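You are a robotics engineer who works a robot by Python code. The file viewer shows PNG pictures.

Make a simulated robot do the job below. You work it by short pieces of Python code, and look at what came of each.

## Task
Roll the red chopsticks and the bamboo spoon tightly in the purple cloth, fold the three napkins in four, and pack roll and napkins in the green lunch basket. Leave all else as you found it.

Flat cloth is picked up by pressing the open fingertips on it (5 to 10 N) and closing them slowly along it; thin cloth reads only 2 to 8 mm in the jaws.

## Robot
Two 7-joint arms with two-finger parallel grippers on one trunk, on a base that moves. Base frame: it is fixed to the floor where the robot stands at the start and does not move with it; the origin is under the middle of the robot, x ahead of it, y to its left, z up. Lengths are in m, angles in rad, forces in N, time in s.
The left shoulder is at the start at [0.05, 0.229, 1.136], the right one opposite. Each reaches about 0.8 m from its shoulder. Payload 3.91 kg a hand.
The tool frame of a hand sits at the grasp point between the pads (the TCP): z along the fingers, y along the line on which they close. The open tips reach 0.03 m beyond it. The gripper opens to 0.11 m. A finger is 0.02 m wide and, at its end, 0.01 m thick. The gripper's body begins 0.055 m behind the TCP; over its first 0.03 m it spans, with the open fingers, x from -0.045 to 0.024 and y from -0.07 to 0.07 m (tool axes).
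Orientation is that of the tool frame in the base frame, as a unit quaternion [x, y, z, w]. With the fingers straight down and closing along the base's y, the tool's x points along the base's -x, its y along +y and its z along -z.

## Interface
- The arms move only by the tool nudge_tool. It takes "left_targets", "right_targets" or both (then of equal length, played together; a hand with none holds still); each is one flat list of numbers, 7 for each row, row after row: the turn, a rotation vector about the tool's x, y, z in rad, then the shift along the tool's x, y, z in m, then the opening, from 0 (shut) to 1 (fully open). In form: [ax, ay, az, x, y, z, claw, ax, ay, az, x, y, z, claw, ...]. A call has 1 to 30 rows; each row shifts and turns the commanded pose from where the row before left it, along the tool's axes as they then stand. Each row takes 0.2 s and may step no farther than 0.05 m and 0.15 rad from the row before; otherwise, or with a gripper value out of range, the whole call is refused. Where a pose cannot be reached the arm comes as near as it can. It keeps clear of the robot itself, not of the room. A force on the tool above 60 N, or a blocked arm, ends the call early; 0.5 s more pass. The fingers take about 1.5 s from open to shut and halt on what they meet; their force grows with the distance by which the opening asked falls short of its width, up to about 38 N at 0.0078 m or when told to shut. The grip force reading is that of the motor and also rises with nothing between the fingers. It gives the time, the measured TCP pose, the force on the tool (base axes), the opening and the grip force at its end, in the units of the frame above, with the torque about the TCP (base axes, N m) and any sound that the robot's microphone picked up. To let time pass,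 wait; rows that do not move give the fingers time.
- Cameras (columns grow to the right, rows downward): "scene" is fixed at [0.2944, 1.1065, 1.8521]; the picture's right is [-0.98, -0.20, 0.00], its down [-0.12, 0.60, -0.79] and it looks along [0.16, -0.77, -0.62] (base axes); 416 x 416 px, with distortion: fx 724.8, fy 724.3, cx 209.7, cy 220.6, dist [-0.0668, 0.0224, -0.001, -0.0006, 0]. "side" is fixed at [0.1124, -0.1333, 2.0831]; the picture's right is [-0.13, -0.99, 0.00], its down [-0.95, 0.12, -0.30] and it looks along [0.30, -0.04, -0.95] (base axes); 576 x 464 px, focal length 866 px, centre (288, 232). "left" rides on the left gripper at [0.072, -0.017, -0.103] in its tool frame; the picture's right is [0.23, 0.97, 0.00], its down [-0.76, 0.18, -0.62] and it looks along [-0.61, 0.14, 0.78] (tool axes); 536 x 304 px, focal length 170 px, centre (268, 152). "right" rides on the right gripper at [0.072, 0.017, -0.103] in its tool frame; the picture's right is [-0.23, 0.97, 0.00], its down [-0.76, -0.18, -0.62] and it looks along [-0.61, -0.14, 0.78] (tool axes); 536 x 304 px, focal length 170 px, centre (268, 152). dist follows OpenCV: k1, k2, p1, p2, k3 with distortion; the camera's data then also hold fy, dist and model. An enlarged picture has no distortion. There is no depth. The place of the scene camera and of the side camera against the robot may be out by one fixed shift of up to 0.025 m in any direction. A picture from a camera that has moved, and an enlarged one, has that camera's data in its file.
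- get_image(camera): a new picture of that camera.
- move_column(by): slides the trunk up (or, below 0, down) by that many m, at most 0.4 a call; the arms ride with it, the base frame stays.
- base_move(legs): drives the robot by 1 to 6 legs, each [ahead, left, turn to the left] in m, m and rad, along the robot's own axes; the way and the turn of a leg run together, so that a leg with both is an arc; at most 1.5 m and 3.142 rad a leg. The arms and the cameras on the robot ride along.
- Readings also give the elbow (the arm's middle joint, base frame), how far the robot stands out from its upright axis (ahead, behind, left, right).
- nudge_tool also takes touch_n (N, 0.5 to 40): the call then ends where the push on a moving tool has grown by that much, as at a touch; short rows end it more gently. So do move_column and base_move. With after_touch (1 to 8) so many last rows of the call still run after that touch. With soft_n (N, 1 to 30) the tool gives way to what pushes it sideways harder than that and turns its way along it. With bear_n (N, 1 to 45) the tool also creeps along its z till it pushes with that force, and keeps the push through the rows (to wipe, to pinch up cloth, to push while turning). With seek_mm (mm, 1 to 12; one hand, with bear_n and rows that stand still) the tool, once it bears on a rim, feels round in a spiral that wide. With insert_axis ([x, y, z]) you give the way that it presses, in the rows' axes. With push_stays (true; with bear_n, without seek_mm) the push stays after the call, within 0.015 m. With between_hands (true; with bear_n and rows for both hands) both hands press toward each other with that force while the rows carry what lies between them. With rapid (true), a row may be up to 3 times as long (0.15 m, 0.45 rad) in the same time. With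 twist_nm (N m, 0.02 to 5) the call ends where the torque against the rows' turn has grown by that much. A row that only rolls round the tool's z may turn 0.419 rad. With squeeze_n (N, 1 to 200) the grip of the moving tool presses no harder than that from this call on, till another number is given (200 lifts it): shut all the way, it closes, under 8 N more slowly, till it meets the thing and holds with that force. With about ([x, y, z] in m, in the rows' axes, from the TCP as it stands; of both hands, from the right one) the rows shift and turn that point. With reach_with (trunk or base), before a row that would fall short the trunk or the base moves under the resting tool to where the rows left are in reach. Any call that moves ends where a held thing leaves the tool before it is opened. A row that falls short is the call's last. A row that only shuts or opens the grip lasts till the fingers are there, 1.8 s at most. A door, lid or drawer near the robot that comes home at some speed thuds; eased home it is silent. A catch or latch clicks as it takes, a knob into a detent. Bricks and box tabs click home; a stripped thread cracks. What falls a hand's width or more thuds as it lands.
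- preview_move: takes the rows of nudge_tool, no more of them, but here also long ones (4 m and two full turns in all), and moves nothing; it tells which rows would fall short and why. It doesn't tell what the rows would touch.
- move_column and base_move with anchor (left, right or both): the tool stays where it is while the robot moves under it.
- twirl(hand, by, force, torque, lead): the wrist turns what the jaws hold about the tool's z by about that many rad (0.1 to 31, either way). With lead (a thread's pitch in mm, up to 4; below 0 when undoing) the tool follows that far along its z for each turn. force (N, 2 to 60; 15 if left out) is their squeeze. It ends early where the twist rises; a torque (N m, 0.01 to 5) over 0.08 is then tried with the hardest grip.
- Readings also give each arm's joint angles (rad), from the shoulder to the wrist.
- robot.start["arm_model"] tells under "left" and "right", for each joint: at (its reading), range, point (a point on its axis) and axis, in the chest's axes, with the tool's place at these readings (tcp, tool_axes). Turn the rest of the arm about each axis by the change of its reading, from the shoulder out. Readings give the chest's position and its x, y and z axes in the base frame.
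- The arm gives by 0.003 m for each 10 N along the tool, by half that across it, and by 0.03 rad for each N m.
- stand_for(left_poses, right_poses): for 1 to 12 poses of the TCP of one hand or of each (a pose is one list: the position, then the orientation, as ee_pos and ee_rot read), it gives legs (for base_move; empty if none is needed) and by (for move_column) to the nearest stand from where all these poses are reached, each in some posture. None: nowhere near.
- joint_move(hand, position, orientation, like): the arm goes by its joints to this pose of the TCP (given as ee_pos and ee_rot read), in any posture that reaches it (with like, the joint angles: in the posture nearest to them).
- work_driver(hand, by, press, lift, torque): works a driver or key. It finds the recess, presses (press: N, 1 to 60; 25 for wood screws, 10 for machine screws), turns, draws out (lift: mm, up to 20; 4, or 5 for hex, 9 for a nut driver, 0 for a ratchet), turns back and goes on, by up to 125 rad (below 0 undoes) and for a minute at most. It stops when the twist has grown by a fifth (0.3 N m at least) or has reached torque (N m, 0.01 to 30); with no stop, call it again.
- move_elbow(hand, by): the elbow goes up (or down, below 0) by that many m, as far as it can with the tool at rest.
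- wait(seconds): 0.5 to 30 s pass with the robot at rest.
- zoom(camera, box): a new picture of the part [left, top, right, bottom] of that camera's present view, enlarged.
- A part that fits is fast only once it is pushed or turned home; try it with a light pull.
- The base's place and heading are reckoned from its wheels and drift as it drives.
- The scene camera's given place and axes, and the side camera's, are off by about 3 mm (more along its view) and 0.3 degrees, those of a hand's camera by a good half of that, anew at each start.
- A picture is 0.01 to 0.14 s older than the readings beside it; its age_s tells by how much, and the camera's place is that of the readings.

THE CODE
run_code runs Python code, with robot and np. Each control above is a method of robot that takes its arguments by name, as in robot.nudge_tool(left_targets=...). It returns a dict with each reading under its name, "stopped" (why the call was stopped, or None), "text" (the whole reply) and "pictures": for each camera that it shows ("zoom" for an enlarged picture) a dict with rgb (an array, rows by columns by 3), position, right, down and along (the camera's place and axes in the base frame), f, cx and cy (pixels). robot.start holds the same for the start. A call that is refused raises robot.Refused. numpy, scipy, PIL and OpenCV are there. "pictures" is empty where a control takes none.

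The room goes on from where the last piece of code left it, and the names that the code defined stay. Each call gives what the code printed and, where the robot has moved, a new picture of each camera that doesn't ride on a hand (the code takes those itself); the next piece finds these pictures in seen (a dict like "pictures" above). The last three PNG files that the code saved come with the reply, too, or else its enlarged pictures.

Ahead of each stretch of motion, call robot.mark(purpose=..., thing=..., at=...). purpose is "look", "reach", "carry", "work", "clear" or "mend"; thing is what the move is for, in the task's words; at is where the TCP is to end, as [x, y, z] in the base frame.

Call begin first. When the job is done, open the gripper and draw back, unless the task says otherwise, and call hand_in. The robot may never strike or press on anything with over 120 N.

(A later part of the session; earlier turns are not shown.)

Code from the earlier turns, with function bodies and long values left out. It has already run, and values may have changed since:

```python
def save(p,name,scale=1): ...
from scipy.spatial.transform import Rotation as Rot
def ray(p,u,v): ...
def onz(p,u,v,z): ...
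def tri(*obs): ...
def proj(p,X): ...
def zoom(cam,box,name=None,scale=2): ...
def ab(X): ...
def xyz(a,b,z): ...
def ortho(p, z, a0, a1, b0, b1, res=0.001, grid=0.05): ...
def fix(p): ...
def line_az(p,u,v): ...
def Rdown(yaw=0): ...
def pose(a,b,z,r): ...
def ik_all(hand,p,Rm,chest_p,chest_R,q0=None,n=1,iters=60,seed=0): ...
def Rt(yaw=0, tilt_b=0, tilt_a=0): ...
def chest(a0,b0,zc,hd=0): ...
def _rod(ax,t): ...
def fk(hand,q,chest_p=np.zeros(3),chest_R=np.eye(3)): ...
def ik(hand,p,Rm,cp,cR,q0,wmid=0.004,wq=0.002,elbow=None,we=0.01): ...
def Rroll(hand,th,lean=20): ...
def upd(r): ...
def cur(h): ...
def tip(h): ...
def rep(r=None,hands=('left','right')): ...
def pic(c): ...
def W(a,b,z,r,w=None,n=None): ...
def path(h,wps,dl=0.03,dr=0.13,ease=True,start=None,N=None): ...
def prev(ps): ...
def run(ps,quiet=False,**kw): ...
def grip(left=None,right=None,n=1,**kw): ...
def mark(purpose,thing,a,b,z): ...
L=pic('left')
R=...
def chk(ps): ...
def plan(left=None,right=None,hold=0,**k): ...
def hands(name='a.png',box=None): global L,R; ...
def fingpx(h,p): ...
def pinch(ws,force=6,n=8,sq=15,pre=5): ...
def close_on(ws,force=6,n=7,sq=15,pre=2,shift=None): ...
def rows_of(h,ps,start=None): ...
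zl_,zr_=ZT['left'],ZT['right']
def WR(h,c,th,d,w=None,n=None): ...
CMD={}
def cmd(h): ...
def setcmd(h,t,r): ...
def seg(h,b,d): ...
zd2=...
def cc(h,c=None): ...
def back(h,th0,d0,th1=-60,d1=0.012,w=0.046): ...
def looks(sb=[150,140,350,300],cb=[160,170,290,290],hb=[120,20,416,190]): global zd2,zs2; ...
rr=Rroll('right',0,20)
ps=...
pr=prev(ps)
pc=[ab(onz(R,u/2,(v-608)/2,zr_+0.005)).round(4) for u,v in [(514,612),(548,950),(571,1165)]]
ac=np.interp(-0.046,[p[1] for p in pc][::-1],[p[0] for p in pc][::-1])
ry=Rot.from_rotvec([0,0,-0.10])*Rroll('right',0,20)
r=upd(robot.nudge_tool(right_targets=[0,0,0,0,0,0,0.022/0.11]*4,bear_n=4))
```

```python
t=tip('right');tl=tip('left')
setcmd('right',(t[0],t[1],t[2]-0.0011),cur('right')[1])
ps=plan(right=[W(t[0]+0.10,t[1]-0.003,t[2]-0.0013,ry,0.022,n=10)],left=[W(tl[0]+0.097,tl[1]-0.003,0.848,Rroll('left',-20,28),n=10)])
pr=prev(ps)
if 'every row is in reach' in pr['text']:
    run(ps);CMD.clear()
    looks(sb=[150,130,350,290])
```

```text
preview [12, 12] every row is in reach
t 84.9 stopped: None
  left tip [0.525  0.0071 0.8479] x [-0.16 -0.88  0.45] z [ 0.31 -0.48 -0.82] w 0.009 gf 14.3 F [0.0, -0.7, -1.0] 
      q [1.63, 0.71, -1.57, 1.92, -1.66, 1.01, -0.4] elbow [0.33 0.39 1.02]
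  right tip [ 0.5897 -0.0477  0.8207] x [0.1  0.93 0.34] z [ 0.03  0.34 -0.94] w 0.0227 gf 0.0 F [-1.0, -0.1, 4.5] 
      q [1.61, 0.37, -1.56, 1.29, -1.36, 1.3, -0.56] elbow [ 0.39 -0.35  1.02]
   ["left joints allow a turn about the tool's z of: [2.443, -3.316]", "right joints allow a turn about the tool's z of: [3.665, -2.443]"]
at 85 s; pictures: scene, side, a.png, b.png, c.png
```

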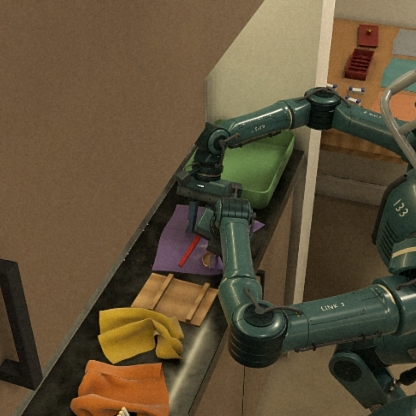

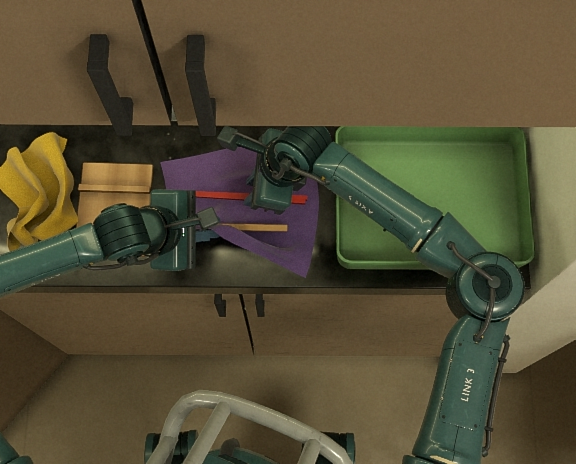

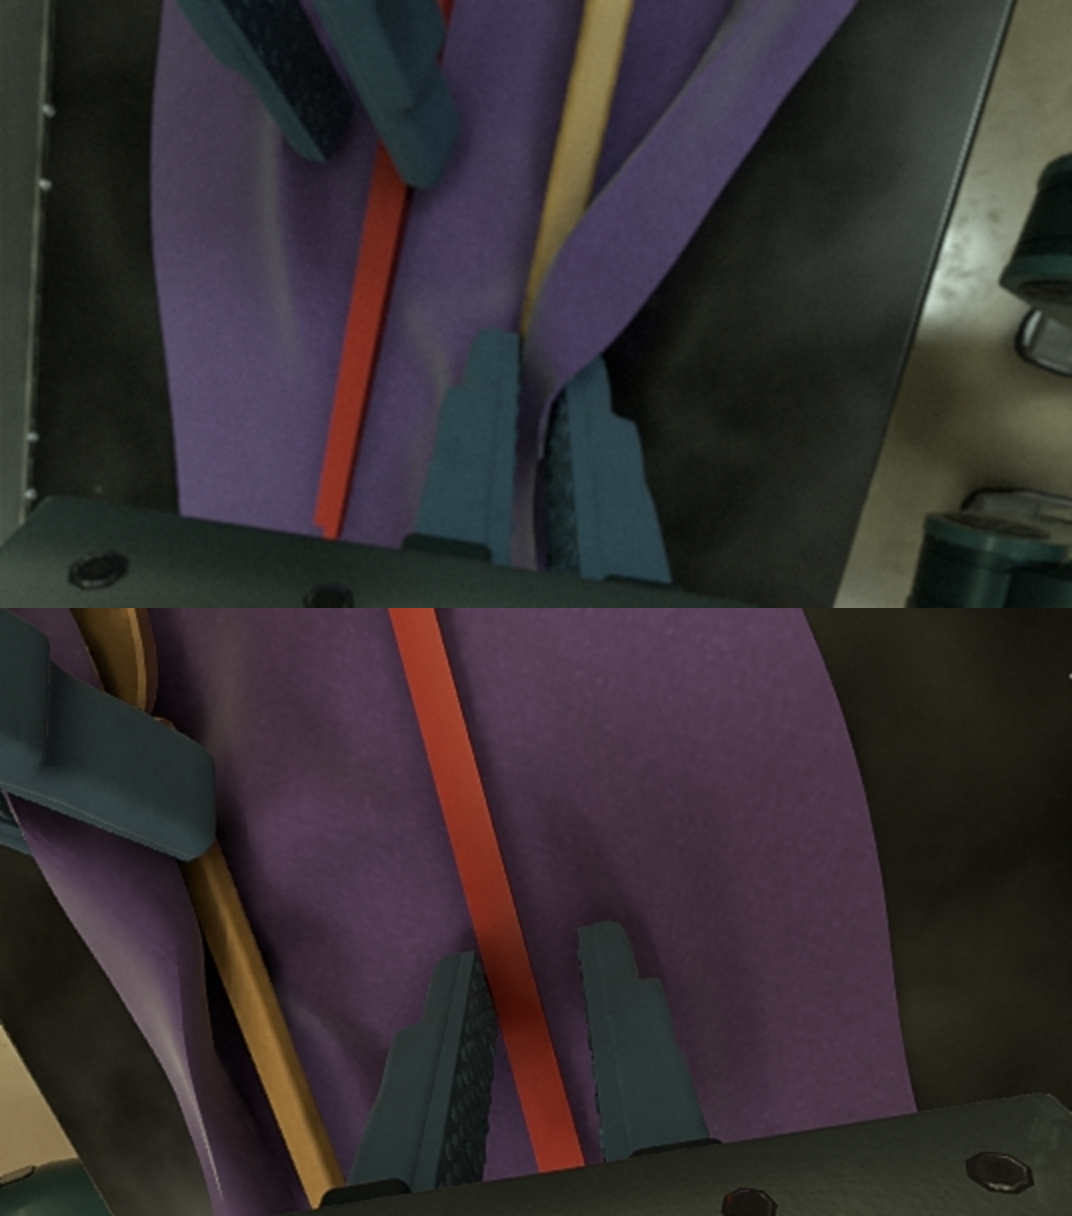

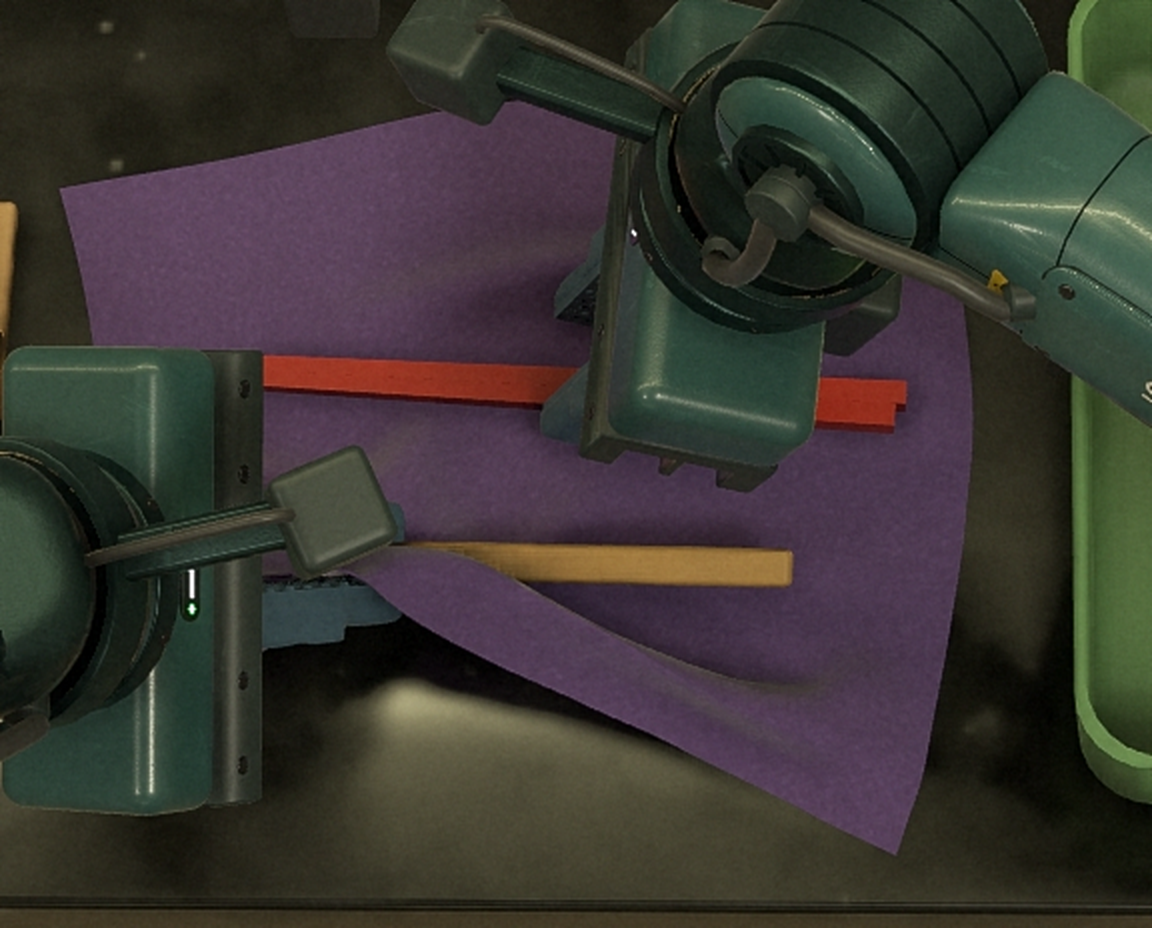

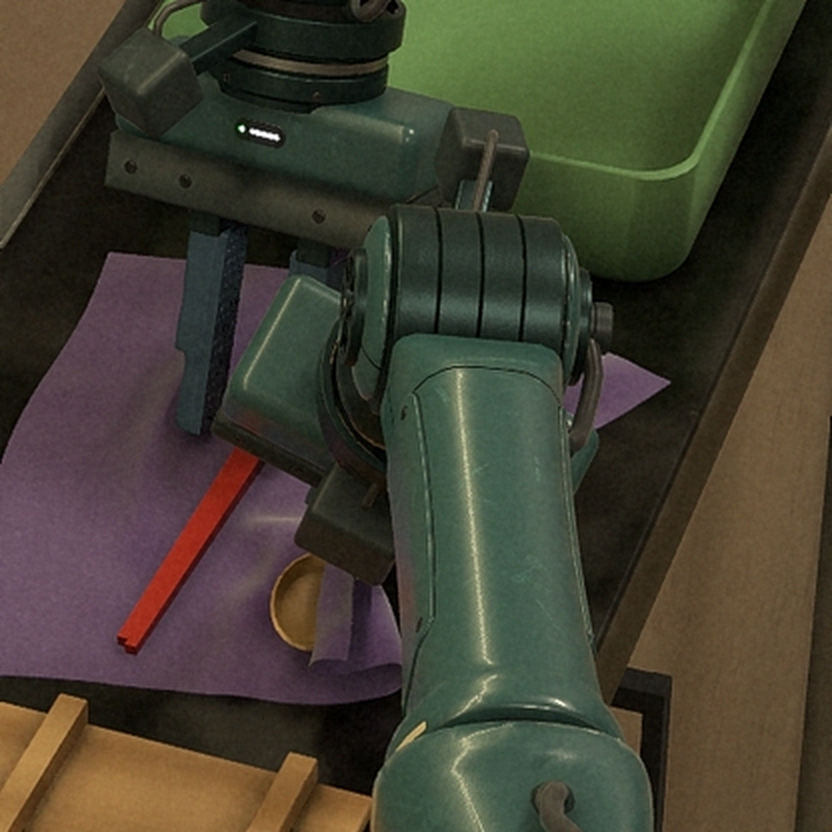

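```python
t=tip('right');tl=tip('left')
mark('mend','red chopsticks',0.5445,-0.058,zr_+0.033)
run(plan(right=[W(t[0]-0.003,t[1],t[2]+0.0012,Rot.from_rotvec([0,0,-0.06])*Rroll('right',0,20),0.022,n=2)],ease=False),quiet=True)
grip(right=0.0,squeeze_n=12)
t=tip('right')
ps=plan(right=[W(t[0]-0.008,t[1],t[2]+0.005,Rot.from_rotvec([0,0,-0.05])*Rroll('right',0,20),n=2),W(0.552,-0.048,t[2]+0.005,rr,n=3),W(0.5445,-0.048,t[2]+0.0003,rr,n=2)],
        left=[W(0.517,tl[1],0.849,Rroll('left',-22,28),n=7)])
pr=prev(ps)
if 'every row is in reach' in pr['text']:
    run(ps)
    looks(sb=[150,130,350,290])
```

```text
t 87.0 stopped: None
  right tip [ 0.5864 -0.0484  0.8207] x [0.05 0.94 0.34] z [ 0.02  0.34 -0.94] w 0.0099 gf 15.5 F [-0.1, 0.1, -0.1] 
      q [1.61, 0.37, -1.56, 1.29, -1.35, 1.32, -0.61] elbow [ 0.39 -0.35  1.02]
   ["right joints allow a turn about the tool's z of: [3.665, -2.269]"]
preview [9, 9] every row is in reach
t 89.2 stopped: None
  left tip [0.5179 0.0073 0.849 ] x [-0.17 -0.88  0.44] z [ 0.33 -0.47 -0.82] w 0.009 gf 14.4 F [0.3, -0.2, -1.6] 
      q [1.64, 0.72, -1.57, 1.98, -1.7, 1.01, -0.36] elbow [0.33 0.39 1.02]
  right tip [ 0.5443 -0.0475  0.8213] x [0.01 0.94 0.34] z [-0.    0.34 -0.94] w 0.0099 gf 15.7 F [-0.1, 0.1, 0.3] 
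      q [1.61, 0.44, -1.55, 1.49, -1.36, 1.31, -0.53] elbow [ 0.38 -0.37  1.02]
   ["left joints allow a turn about the tool's z of: [2.618, -3.316]", "right joints allow a turn about the tool's z of: [4.014, -2.443]"]
at 91 s; pictures: scene, side, a.png, b.png, c.png
```

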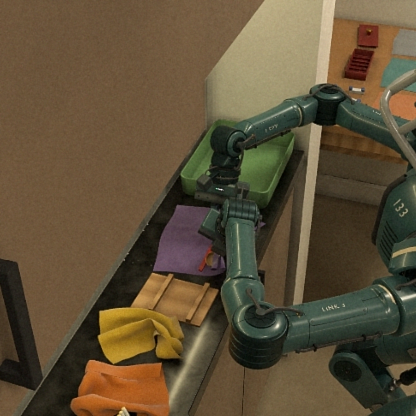

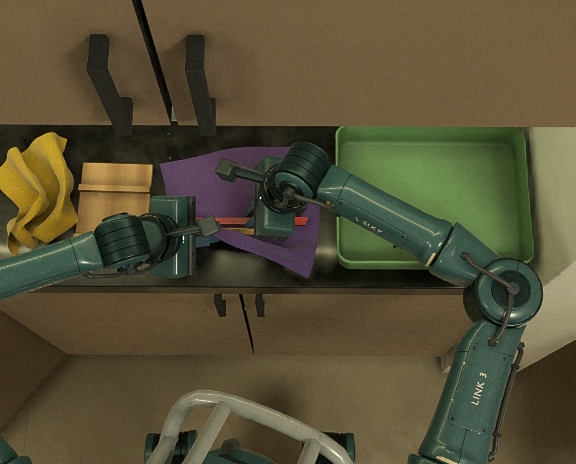

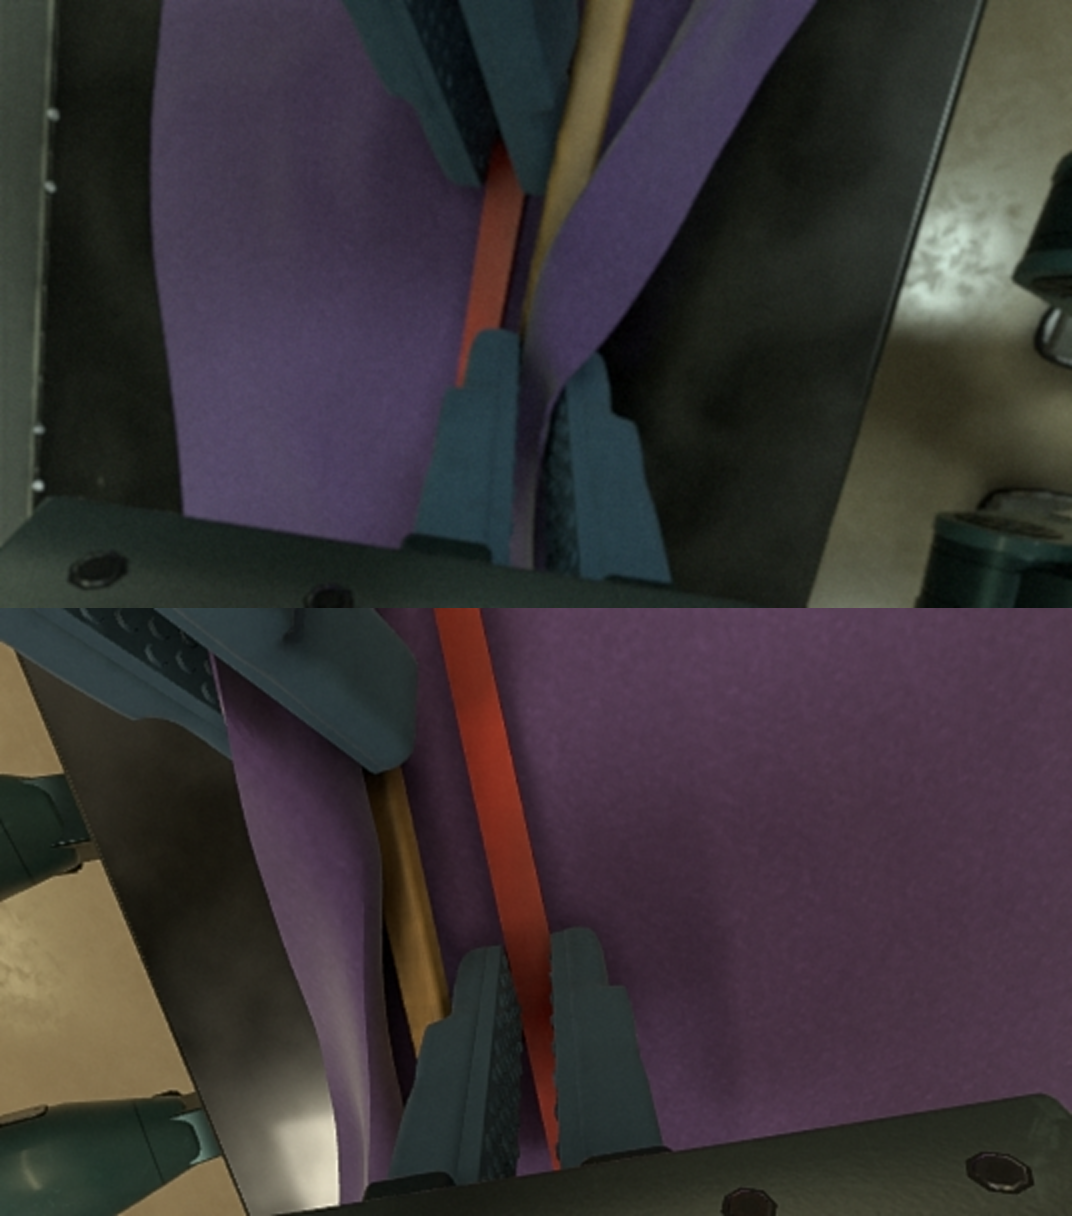

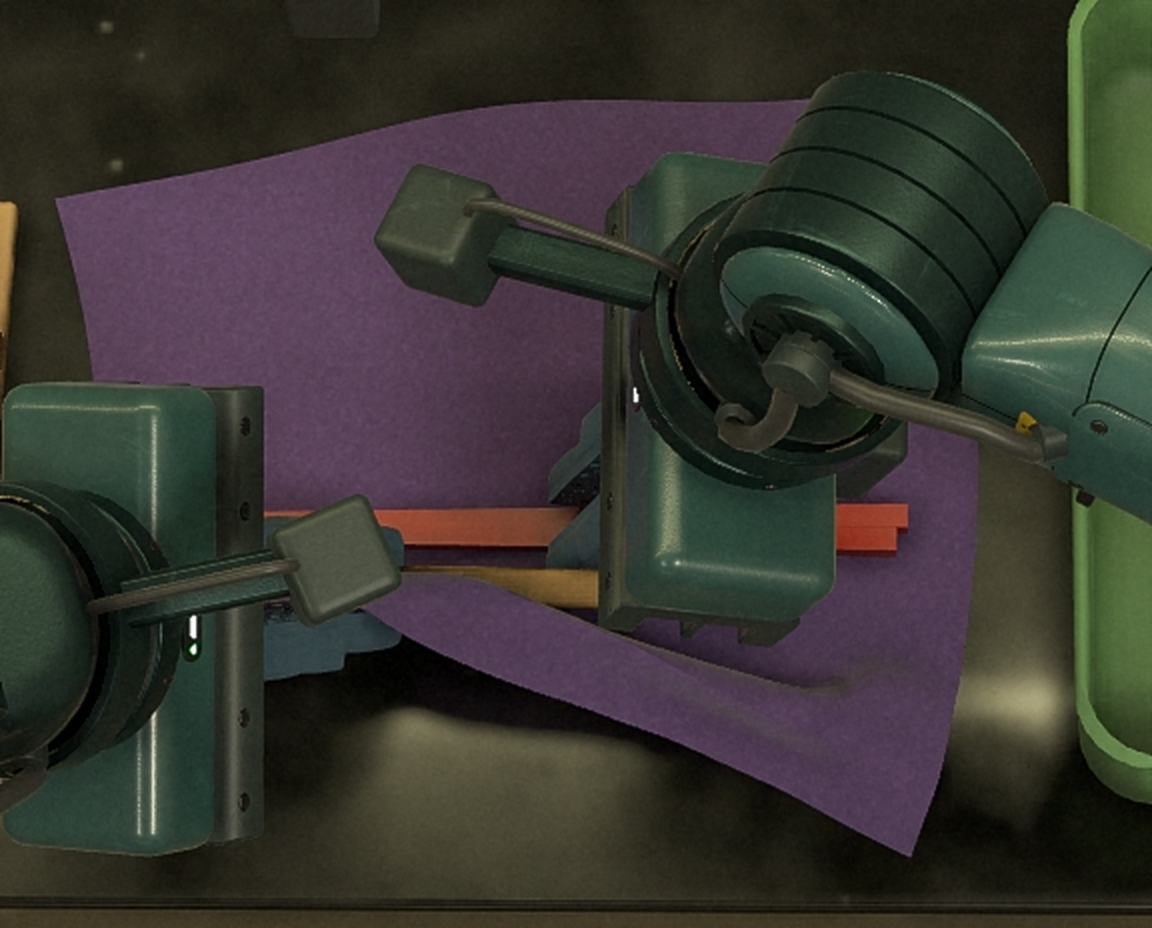

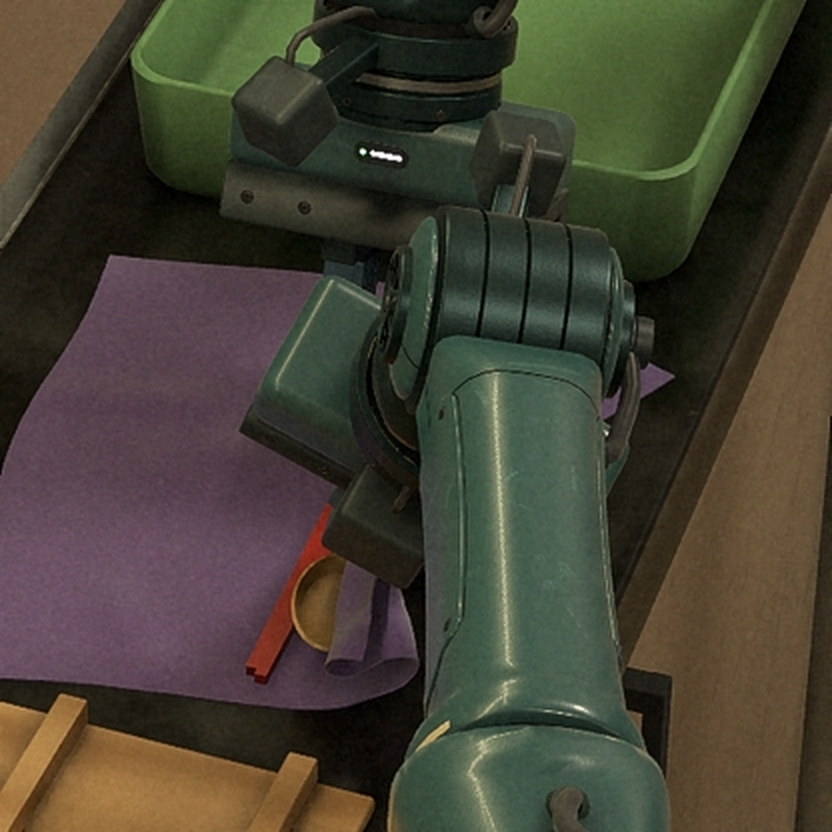

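```python
PS=0.08;Ry=Rot.from_rotvec([0,0,PS])
mark('mend','red chopsticks',0.5445,-0.058,zr_+0.033)
run(plan(right=[W(0.5445,-0.0475,0.8222,Ry*rr,None,n=2)],ease=False),quiet=True)
grip(right=0.017,n=2)
ps=plan(right=[W(0.547,-0.053,0.845,Ry*rr,0.017,n=2.5),W(0.546,-0.070,0.868,Ry*rr,0.02,n=2),W(0.51,-0.11,0.865,Ry*Rroll('right',0,14),0.024,n=3),W(0.483,-0.115,0.845,Rroll('right',0,10),0.024,n=3)],
        left=[W(0.5179,0.0073,0.849,Rroll('left',-22,28),n=4.5),W(0.528,0.0073,0.847,Ry*Rroll('left',-10,28),n=3),W(0.5365,0.0073,0.841,Ry*Rroll('left',0,28),n=3)])
pr=prev(ps)
if 'every row is in reach' in pr['text']:
    mark('mend','bamboo spoon',0.5365,0.021,0.867)
    run(ps)
    looks(sb=[150,130,350,290])
```

```text
t 92.7 stopped: None
  right tip [ 0.545  -0.0477  0.8218] x [-0.08  0.94  0.34] z [-0.02  0.34 -0.94] w 0.0167 gf 0.2 F [1.3, -0.1, -0.1] 
      q [1.6, 0.43, -1.54, 1.46, -1.34, 1.33, -0.64] elbow [ 0.38 -0.37  1.01]
   ["right joints allow a turn about the tool's z of: [4.189, -2.269]"]
preview [13, 13] every row is in reach
t 95.7 stopped: None
  left tip [0.5375 0.0079 0.8416] x [ 0.08 -0.88  0.47] z [ 0.04 -0.46 -0.88] w 0.009 gf 14.2 F [-0.1, 0.0, 0.4] 
      q [1.6, 0.59, -1.51, 1.61, -1.32, 1.21, -0.5] elbow [0.36 0.36 1.01]
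  right tip [ 0.4829 -0.1151  0.8454] x [-0.    0.99  0.17] z [-0.    0.17 -0.99] w 0.0229 gf 0.0 F [0.6, -0.2, 0.1] 
      q [1.72, 0.62, -1.58, 1.79, -1.37, 1.46, -0.39] elbow [ 0.35 -0.42  1.05]
   ["left joints allow a turn about the tool's z of: [2.443, -4.014]", "right joints allow a turn about the tool's z of: [3.491, -2.618]"]
at 96 s; pictures: scene, side, a.png, b.png, c.png
```

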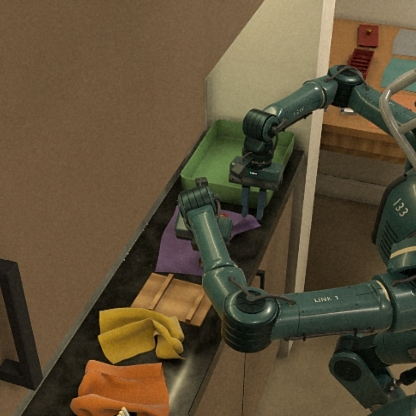

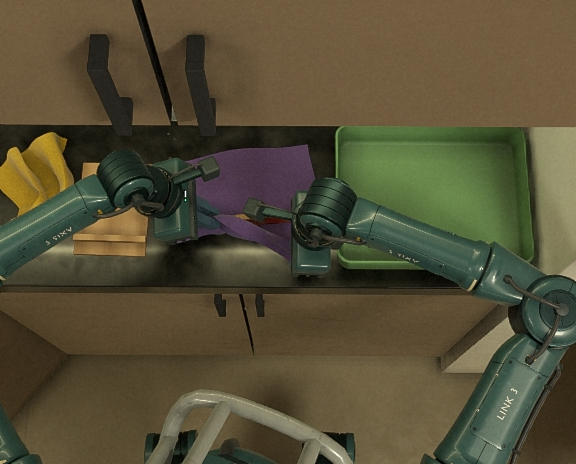

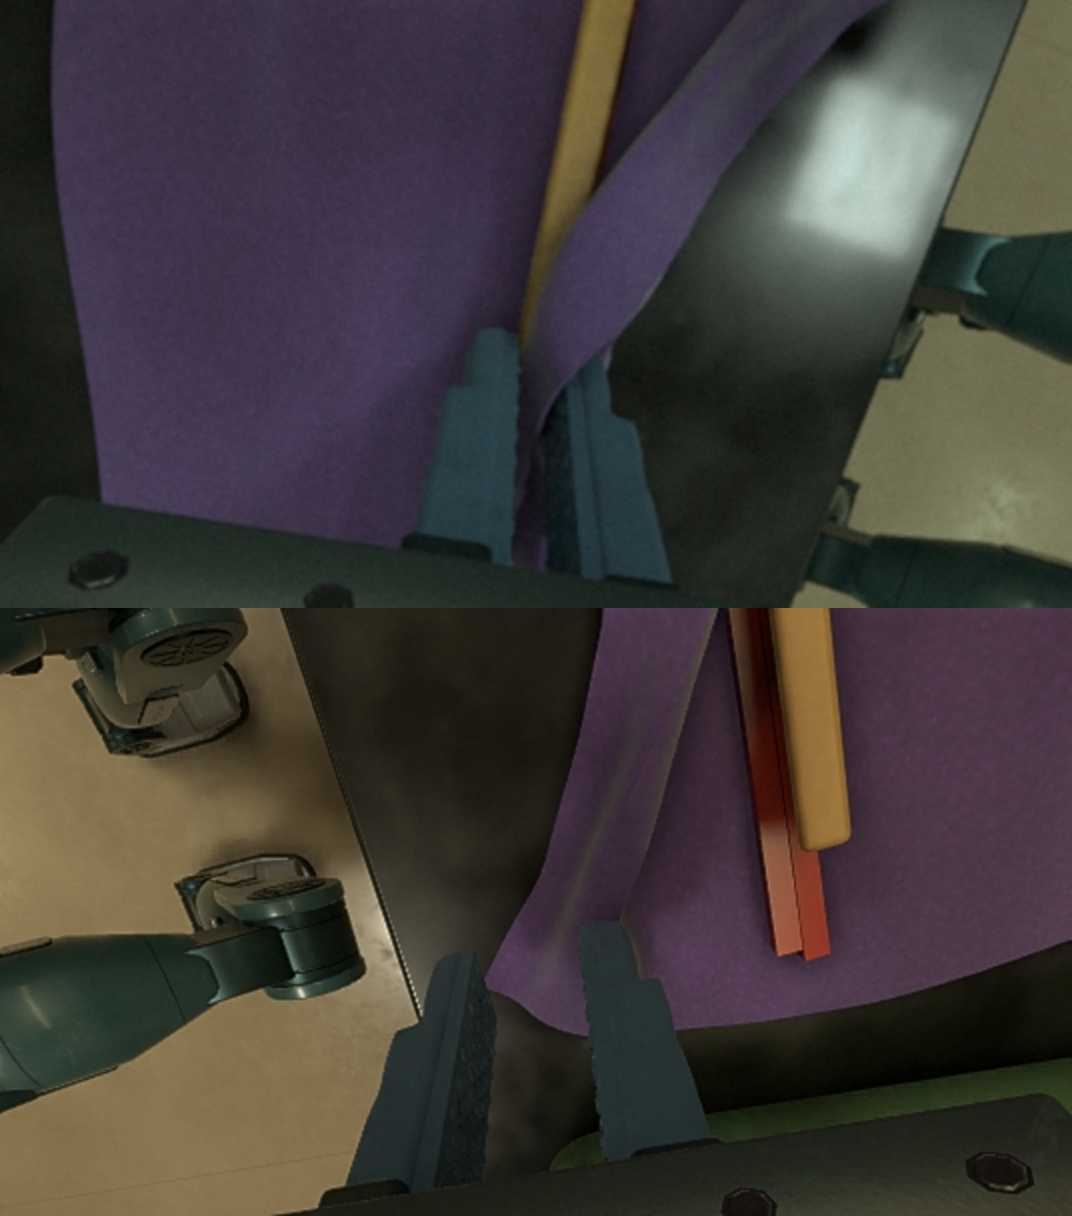

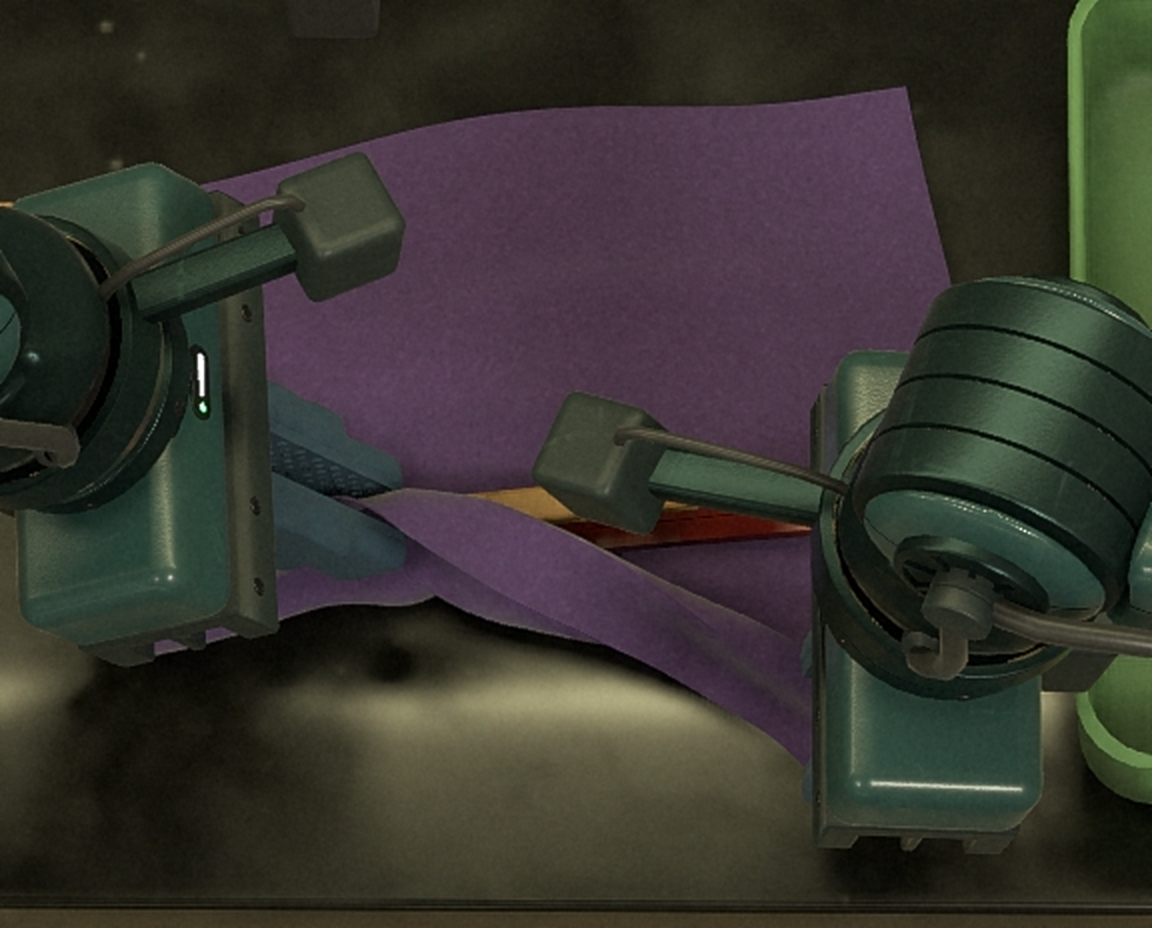

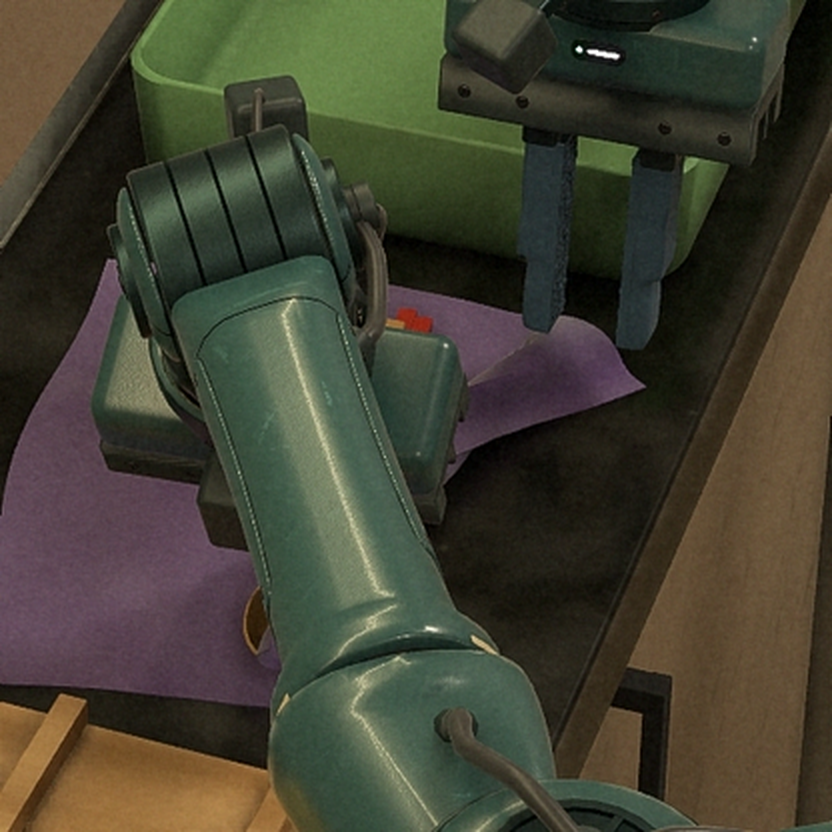

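```python
print('chop',[ab(onz(R,u/2,(v-608)/2,zr_+0.006)).round(4) for u,v in [(757,612),(803,955)]])
for h in (0.017,0.021):print('spoon',[ab(onz(R,u/2,(v-608)/2,zr_+h)).round(4) for u,v in [(805,612),(826,843)]])
print('edge',[ab(onz(R,u/2,(v-608)/2,zr_+h)).round(4) for u,v,h in [(486,985,0),(540,875,0.002),(575,770,0.004),(600,620,0.01)]])
print('L view spoon',[ab(onz(L,u/2,v/2,zl_+0.019)).round(4) for u,v in [(608,5),(568,200)]])
z4=zoom('left',[220,0,340,120],'a.png');z5=zoom('right',[300,0,440,130],'b.png')
```

```text
chop [array([ 0.5448, -0.0509,  0.8235]), array([ 0.5531, -0.1307,  0.8235])]
spoon [array([ 0.5511, -0.0541,  0.8345]), array([ 0.5552, -0.0999,  0.8345])]
spoon [array([ 0.5498, -0.0544,  0.8385]), array([ 0.5538, -0.099 ,  0.8385])]
edge [array([ 0.4636, -0.1228,  0.8175]), array([ 0.4865, -0.095 ,  0.8195]), array([ 0.5006, -0.0722,  0.8215]), array([ 0.5112, -0.045 ,  0.8275])]
L view spoon [array([ 0.5452, -0.0727,  0.8452]), array([ 0.5419, -0.0316,  0.8452])]
at 96 s; pictures: a.png, b.png
```

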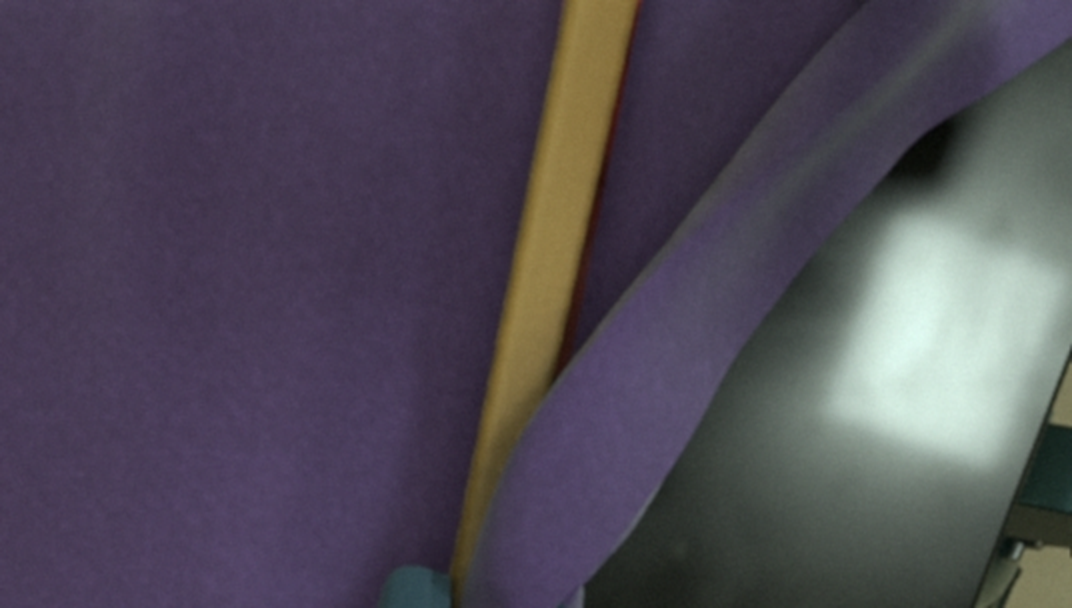

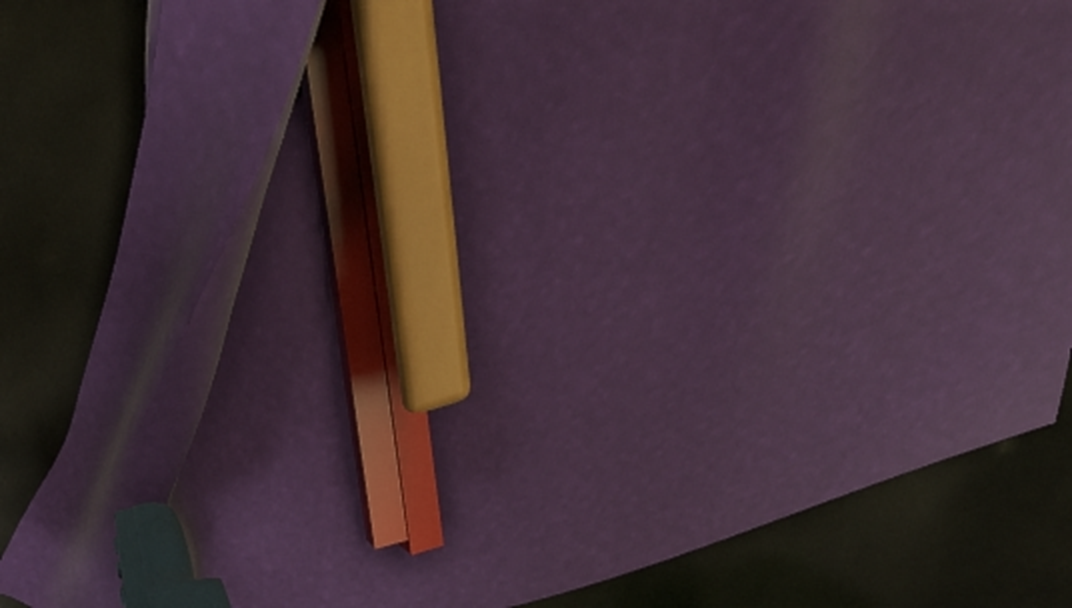

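```python
rl=Ry*Rroll('left',0,28)
run(plan(left=[W(0.5343,0.0079,0.8368,rl,n=2)],ease=False))
grip(left=0.016,n=2)
looks(sb=[150,130,350,290])
```

```text
t 96.7 stopped: None
  left tip [0.5343 0.0076 0.8381] x [ 0.07 -0.88  0.48] z [ 0.04 -0.47 -0.88] w 0.009 gf 14.7 F [0.8, 0.1, 3.4] 
      q [1.58, 0.6, -1.51, 1.63, -1.33, 1.19, -0.49] elbow [0.35 0.36 1.01]
   ["left joints allow a turn about the tool's z of: [2.443, -4.189]"]
t 97.4 stopped: None
  left tip [0.5343 0.0078 0.8372] x [ 0.07 -0.88  0.48] z [ 0.04 -0.47 -0.88] w 0.0161 gf 0.0 F [0.4, 0.1, 2.5] 
      q [1.58, 0.6, -1.51, 1.63, -1.33, 1.19, -0.5] elbow [0.35 0.36 1.01]
   ["left joints allow a turn about the tool's z of: [2.443, -4.189]"]
at 99 s; pictures: scene, side, a.png, b.png, c.png
```

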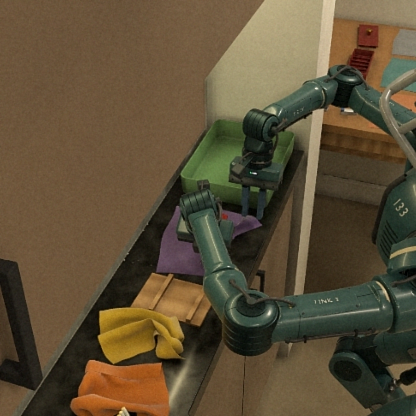

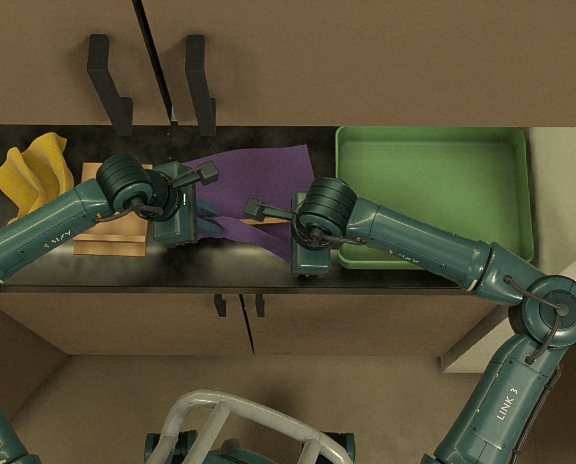

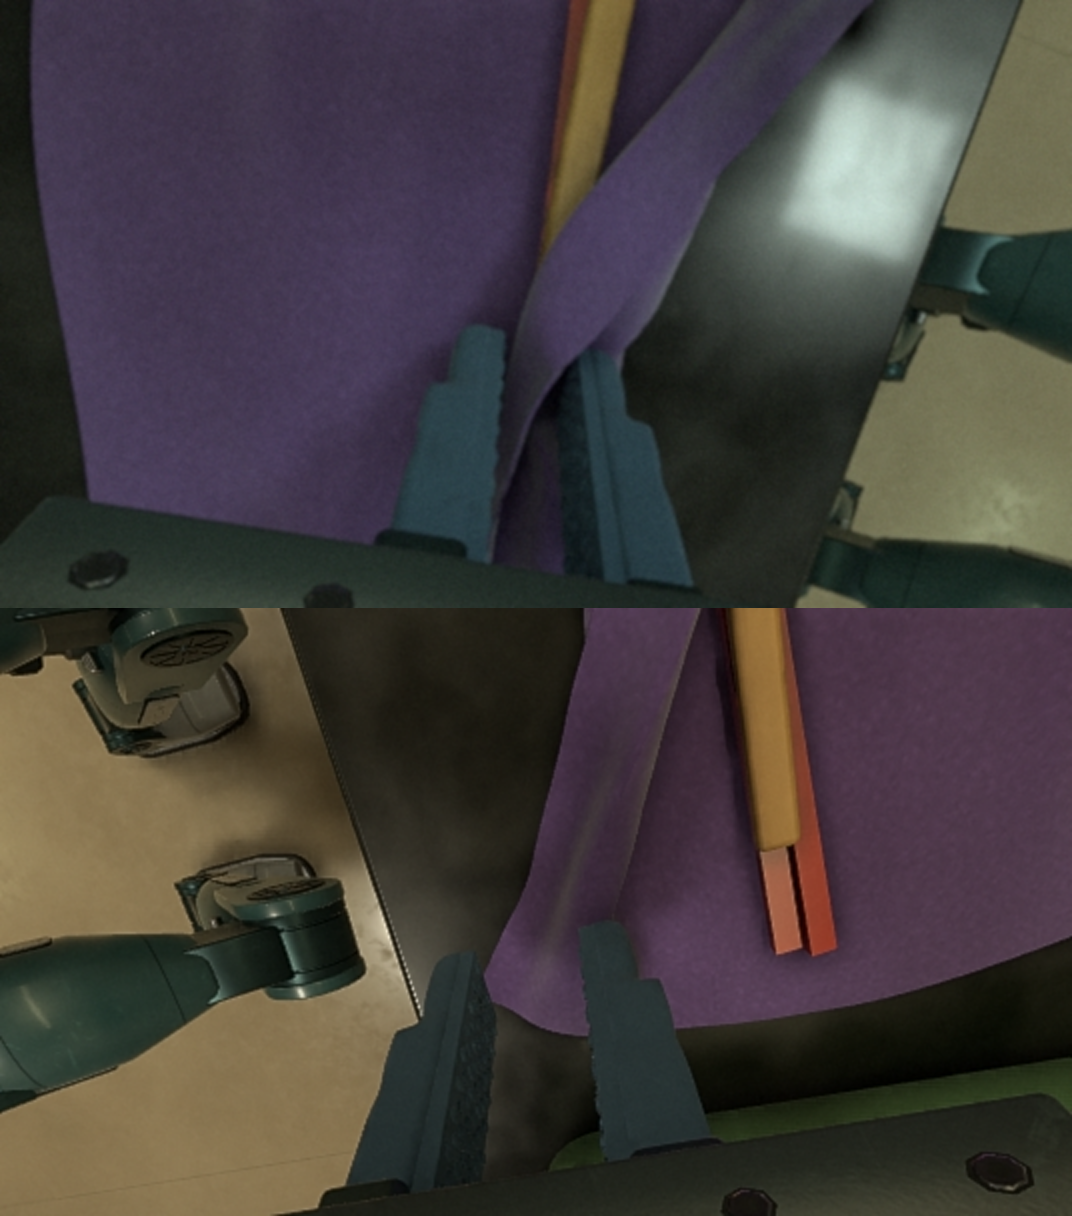

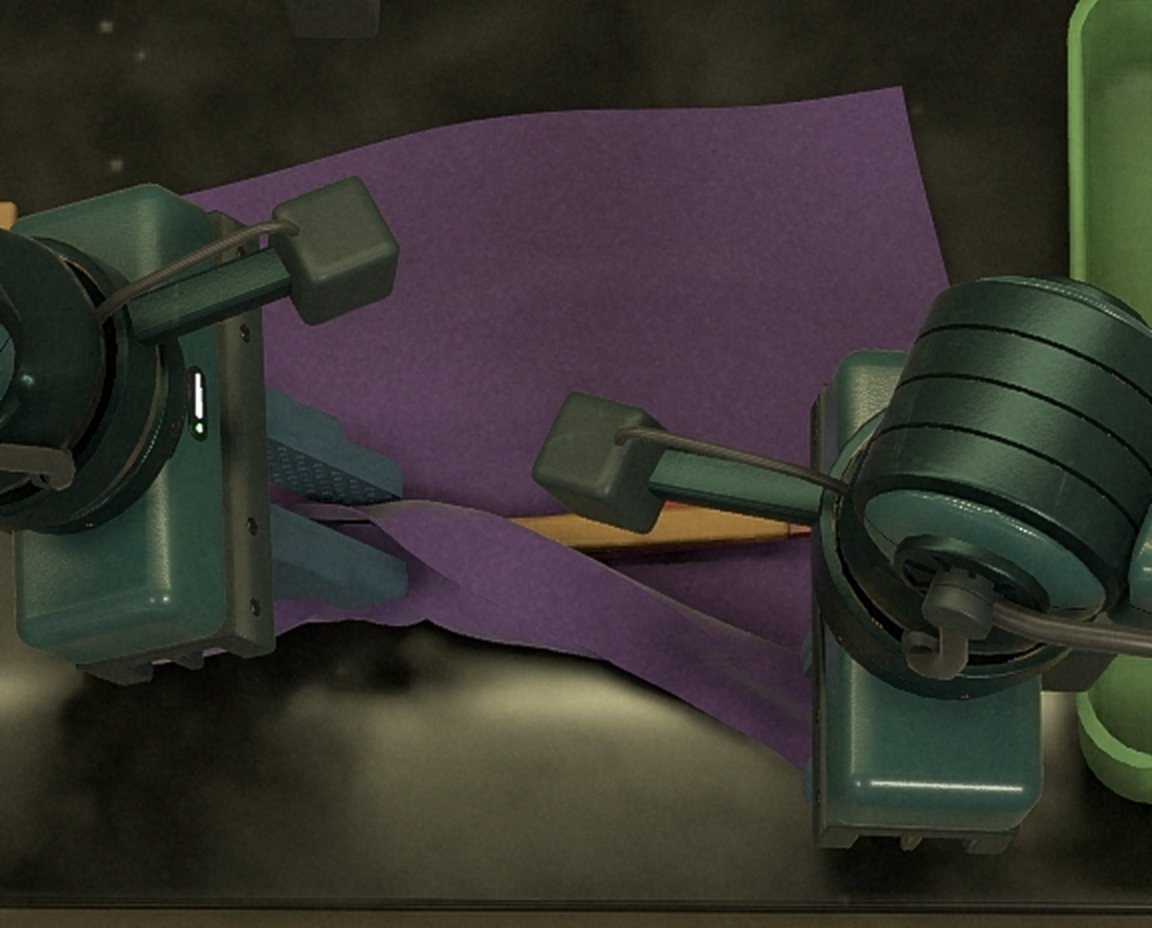

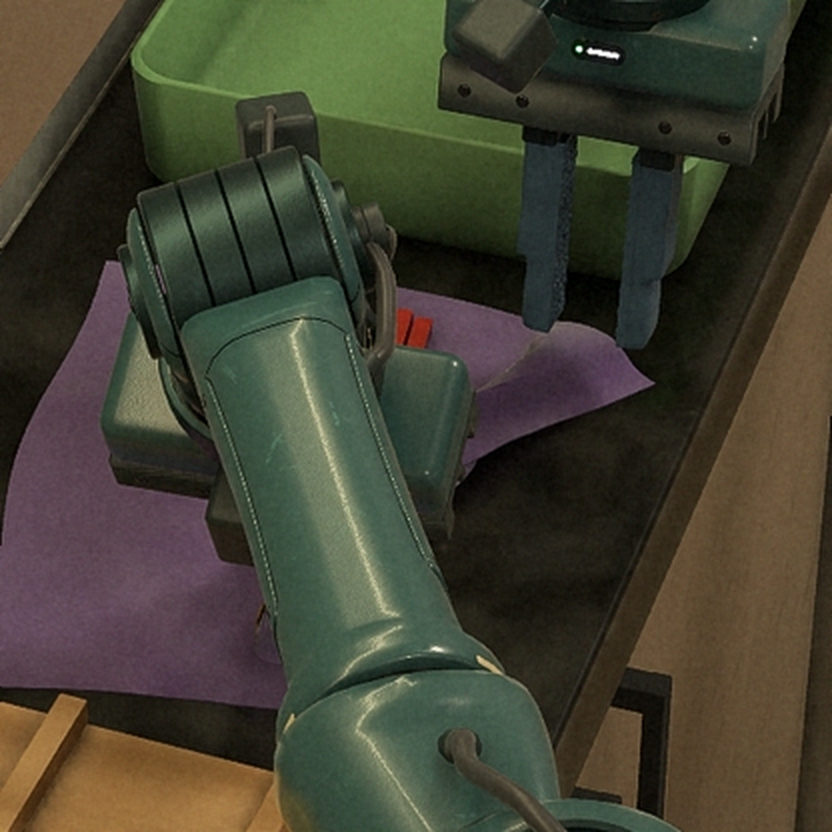

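```python
mark('mend','purple cloth',0.536,0.021,0.874)
rr2=Rot.from_rotvec([0,0,-0.25])*Rroll('right',0,10)
ps=plan(left=[W(0.536,0.0078,0.8475,rl,0.016,n=3)],right=[W(0.4955,-0.108,zr_+0.012,rr2,0.026,n=3)])
run(ps)
grip(left=0.0,squeeze_n=12)
looks(sb=[150,130,350,290])
```

```text
t 99.9 stopped: None
  left tip [0.5356 0.008  0.8477] x [ 0.07 -0.88  0.47] z [ 0.04 -0.46 -0.89] w 0.0161 gf 0.0 F [-0.1, -0.1, -0.5] 
      q [1.6, 0.59, -1.5, 1.62, -1.32, 1.22, -0.49] elbow [0.36 0.36 1.02]
  right tip [ 0.4958 -0.1078  0.8292] x [0.24 0.95 0.18] z [ 0.04  0.17 -0.98] w 0.026 gf 0.0 F [0.3, -0.4, -0.2] 
      q [1.7, 0.6, -1.61, 1.78, -1.44, 1.4, -0.13] elbow [ 0.36 -0.42  1.04]
   ["left joints allow a turn about the tool's z of: [2.443, -4.014]", "right joints allow a turn about the tool's z of: [3.142, -2.793]"]
t 100.8 stopped: None
  left tip [0.5357 0.0079 0.8482] x [ 0.07 -0.88  0.47] z [ 0.04 -0.47 -0.88] w 0.0018 gf 32.5 F [0.1, 0.0, 0.1] 
      q [1.6, 0.59, -1.5, 1.62, -1.32, 1.22, -0.49] elbow [0.36 0.36 1.02]
   ["left joints allow a turn about the tool's z of: [2.443, -4.014]"]
at 101 s; pictures: scene, side, a.png, b.png, c.png
```

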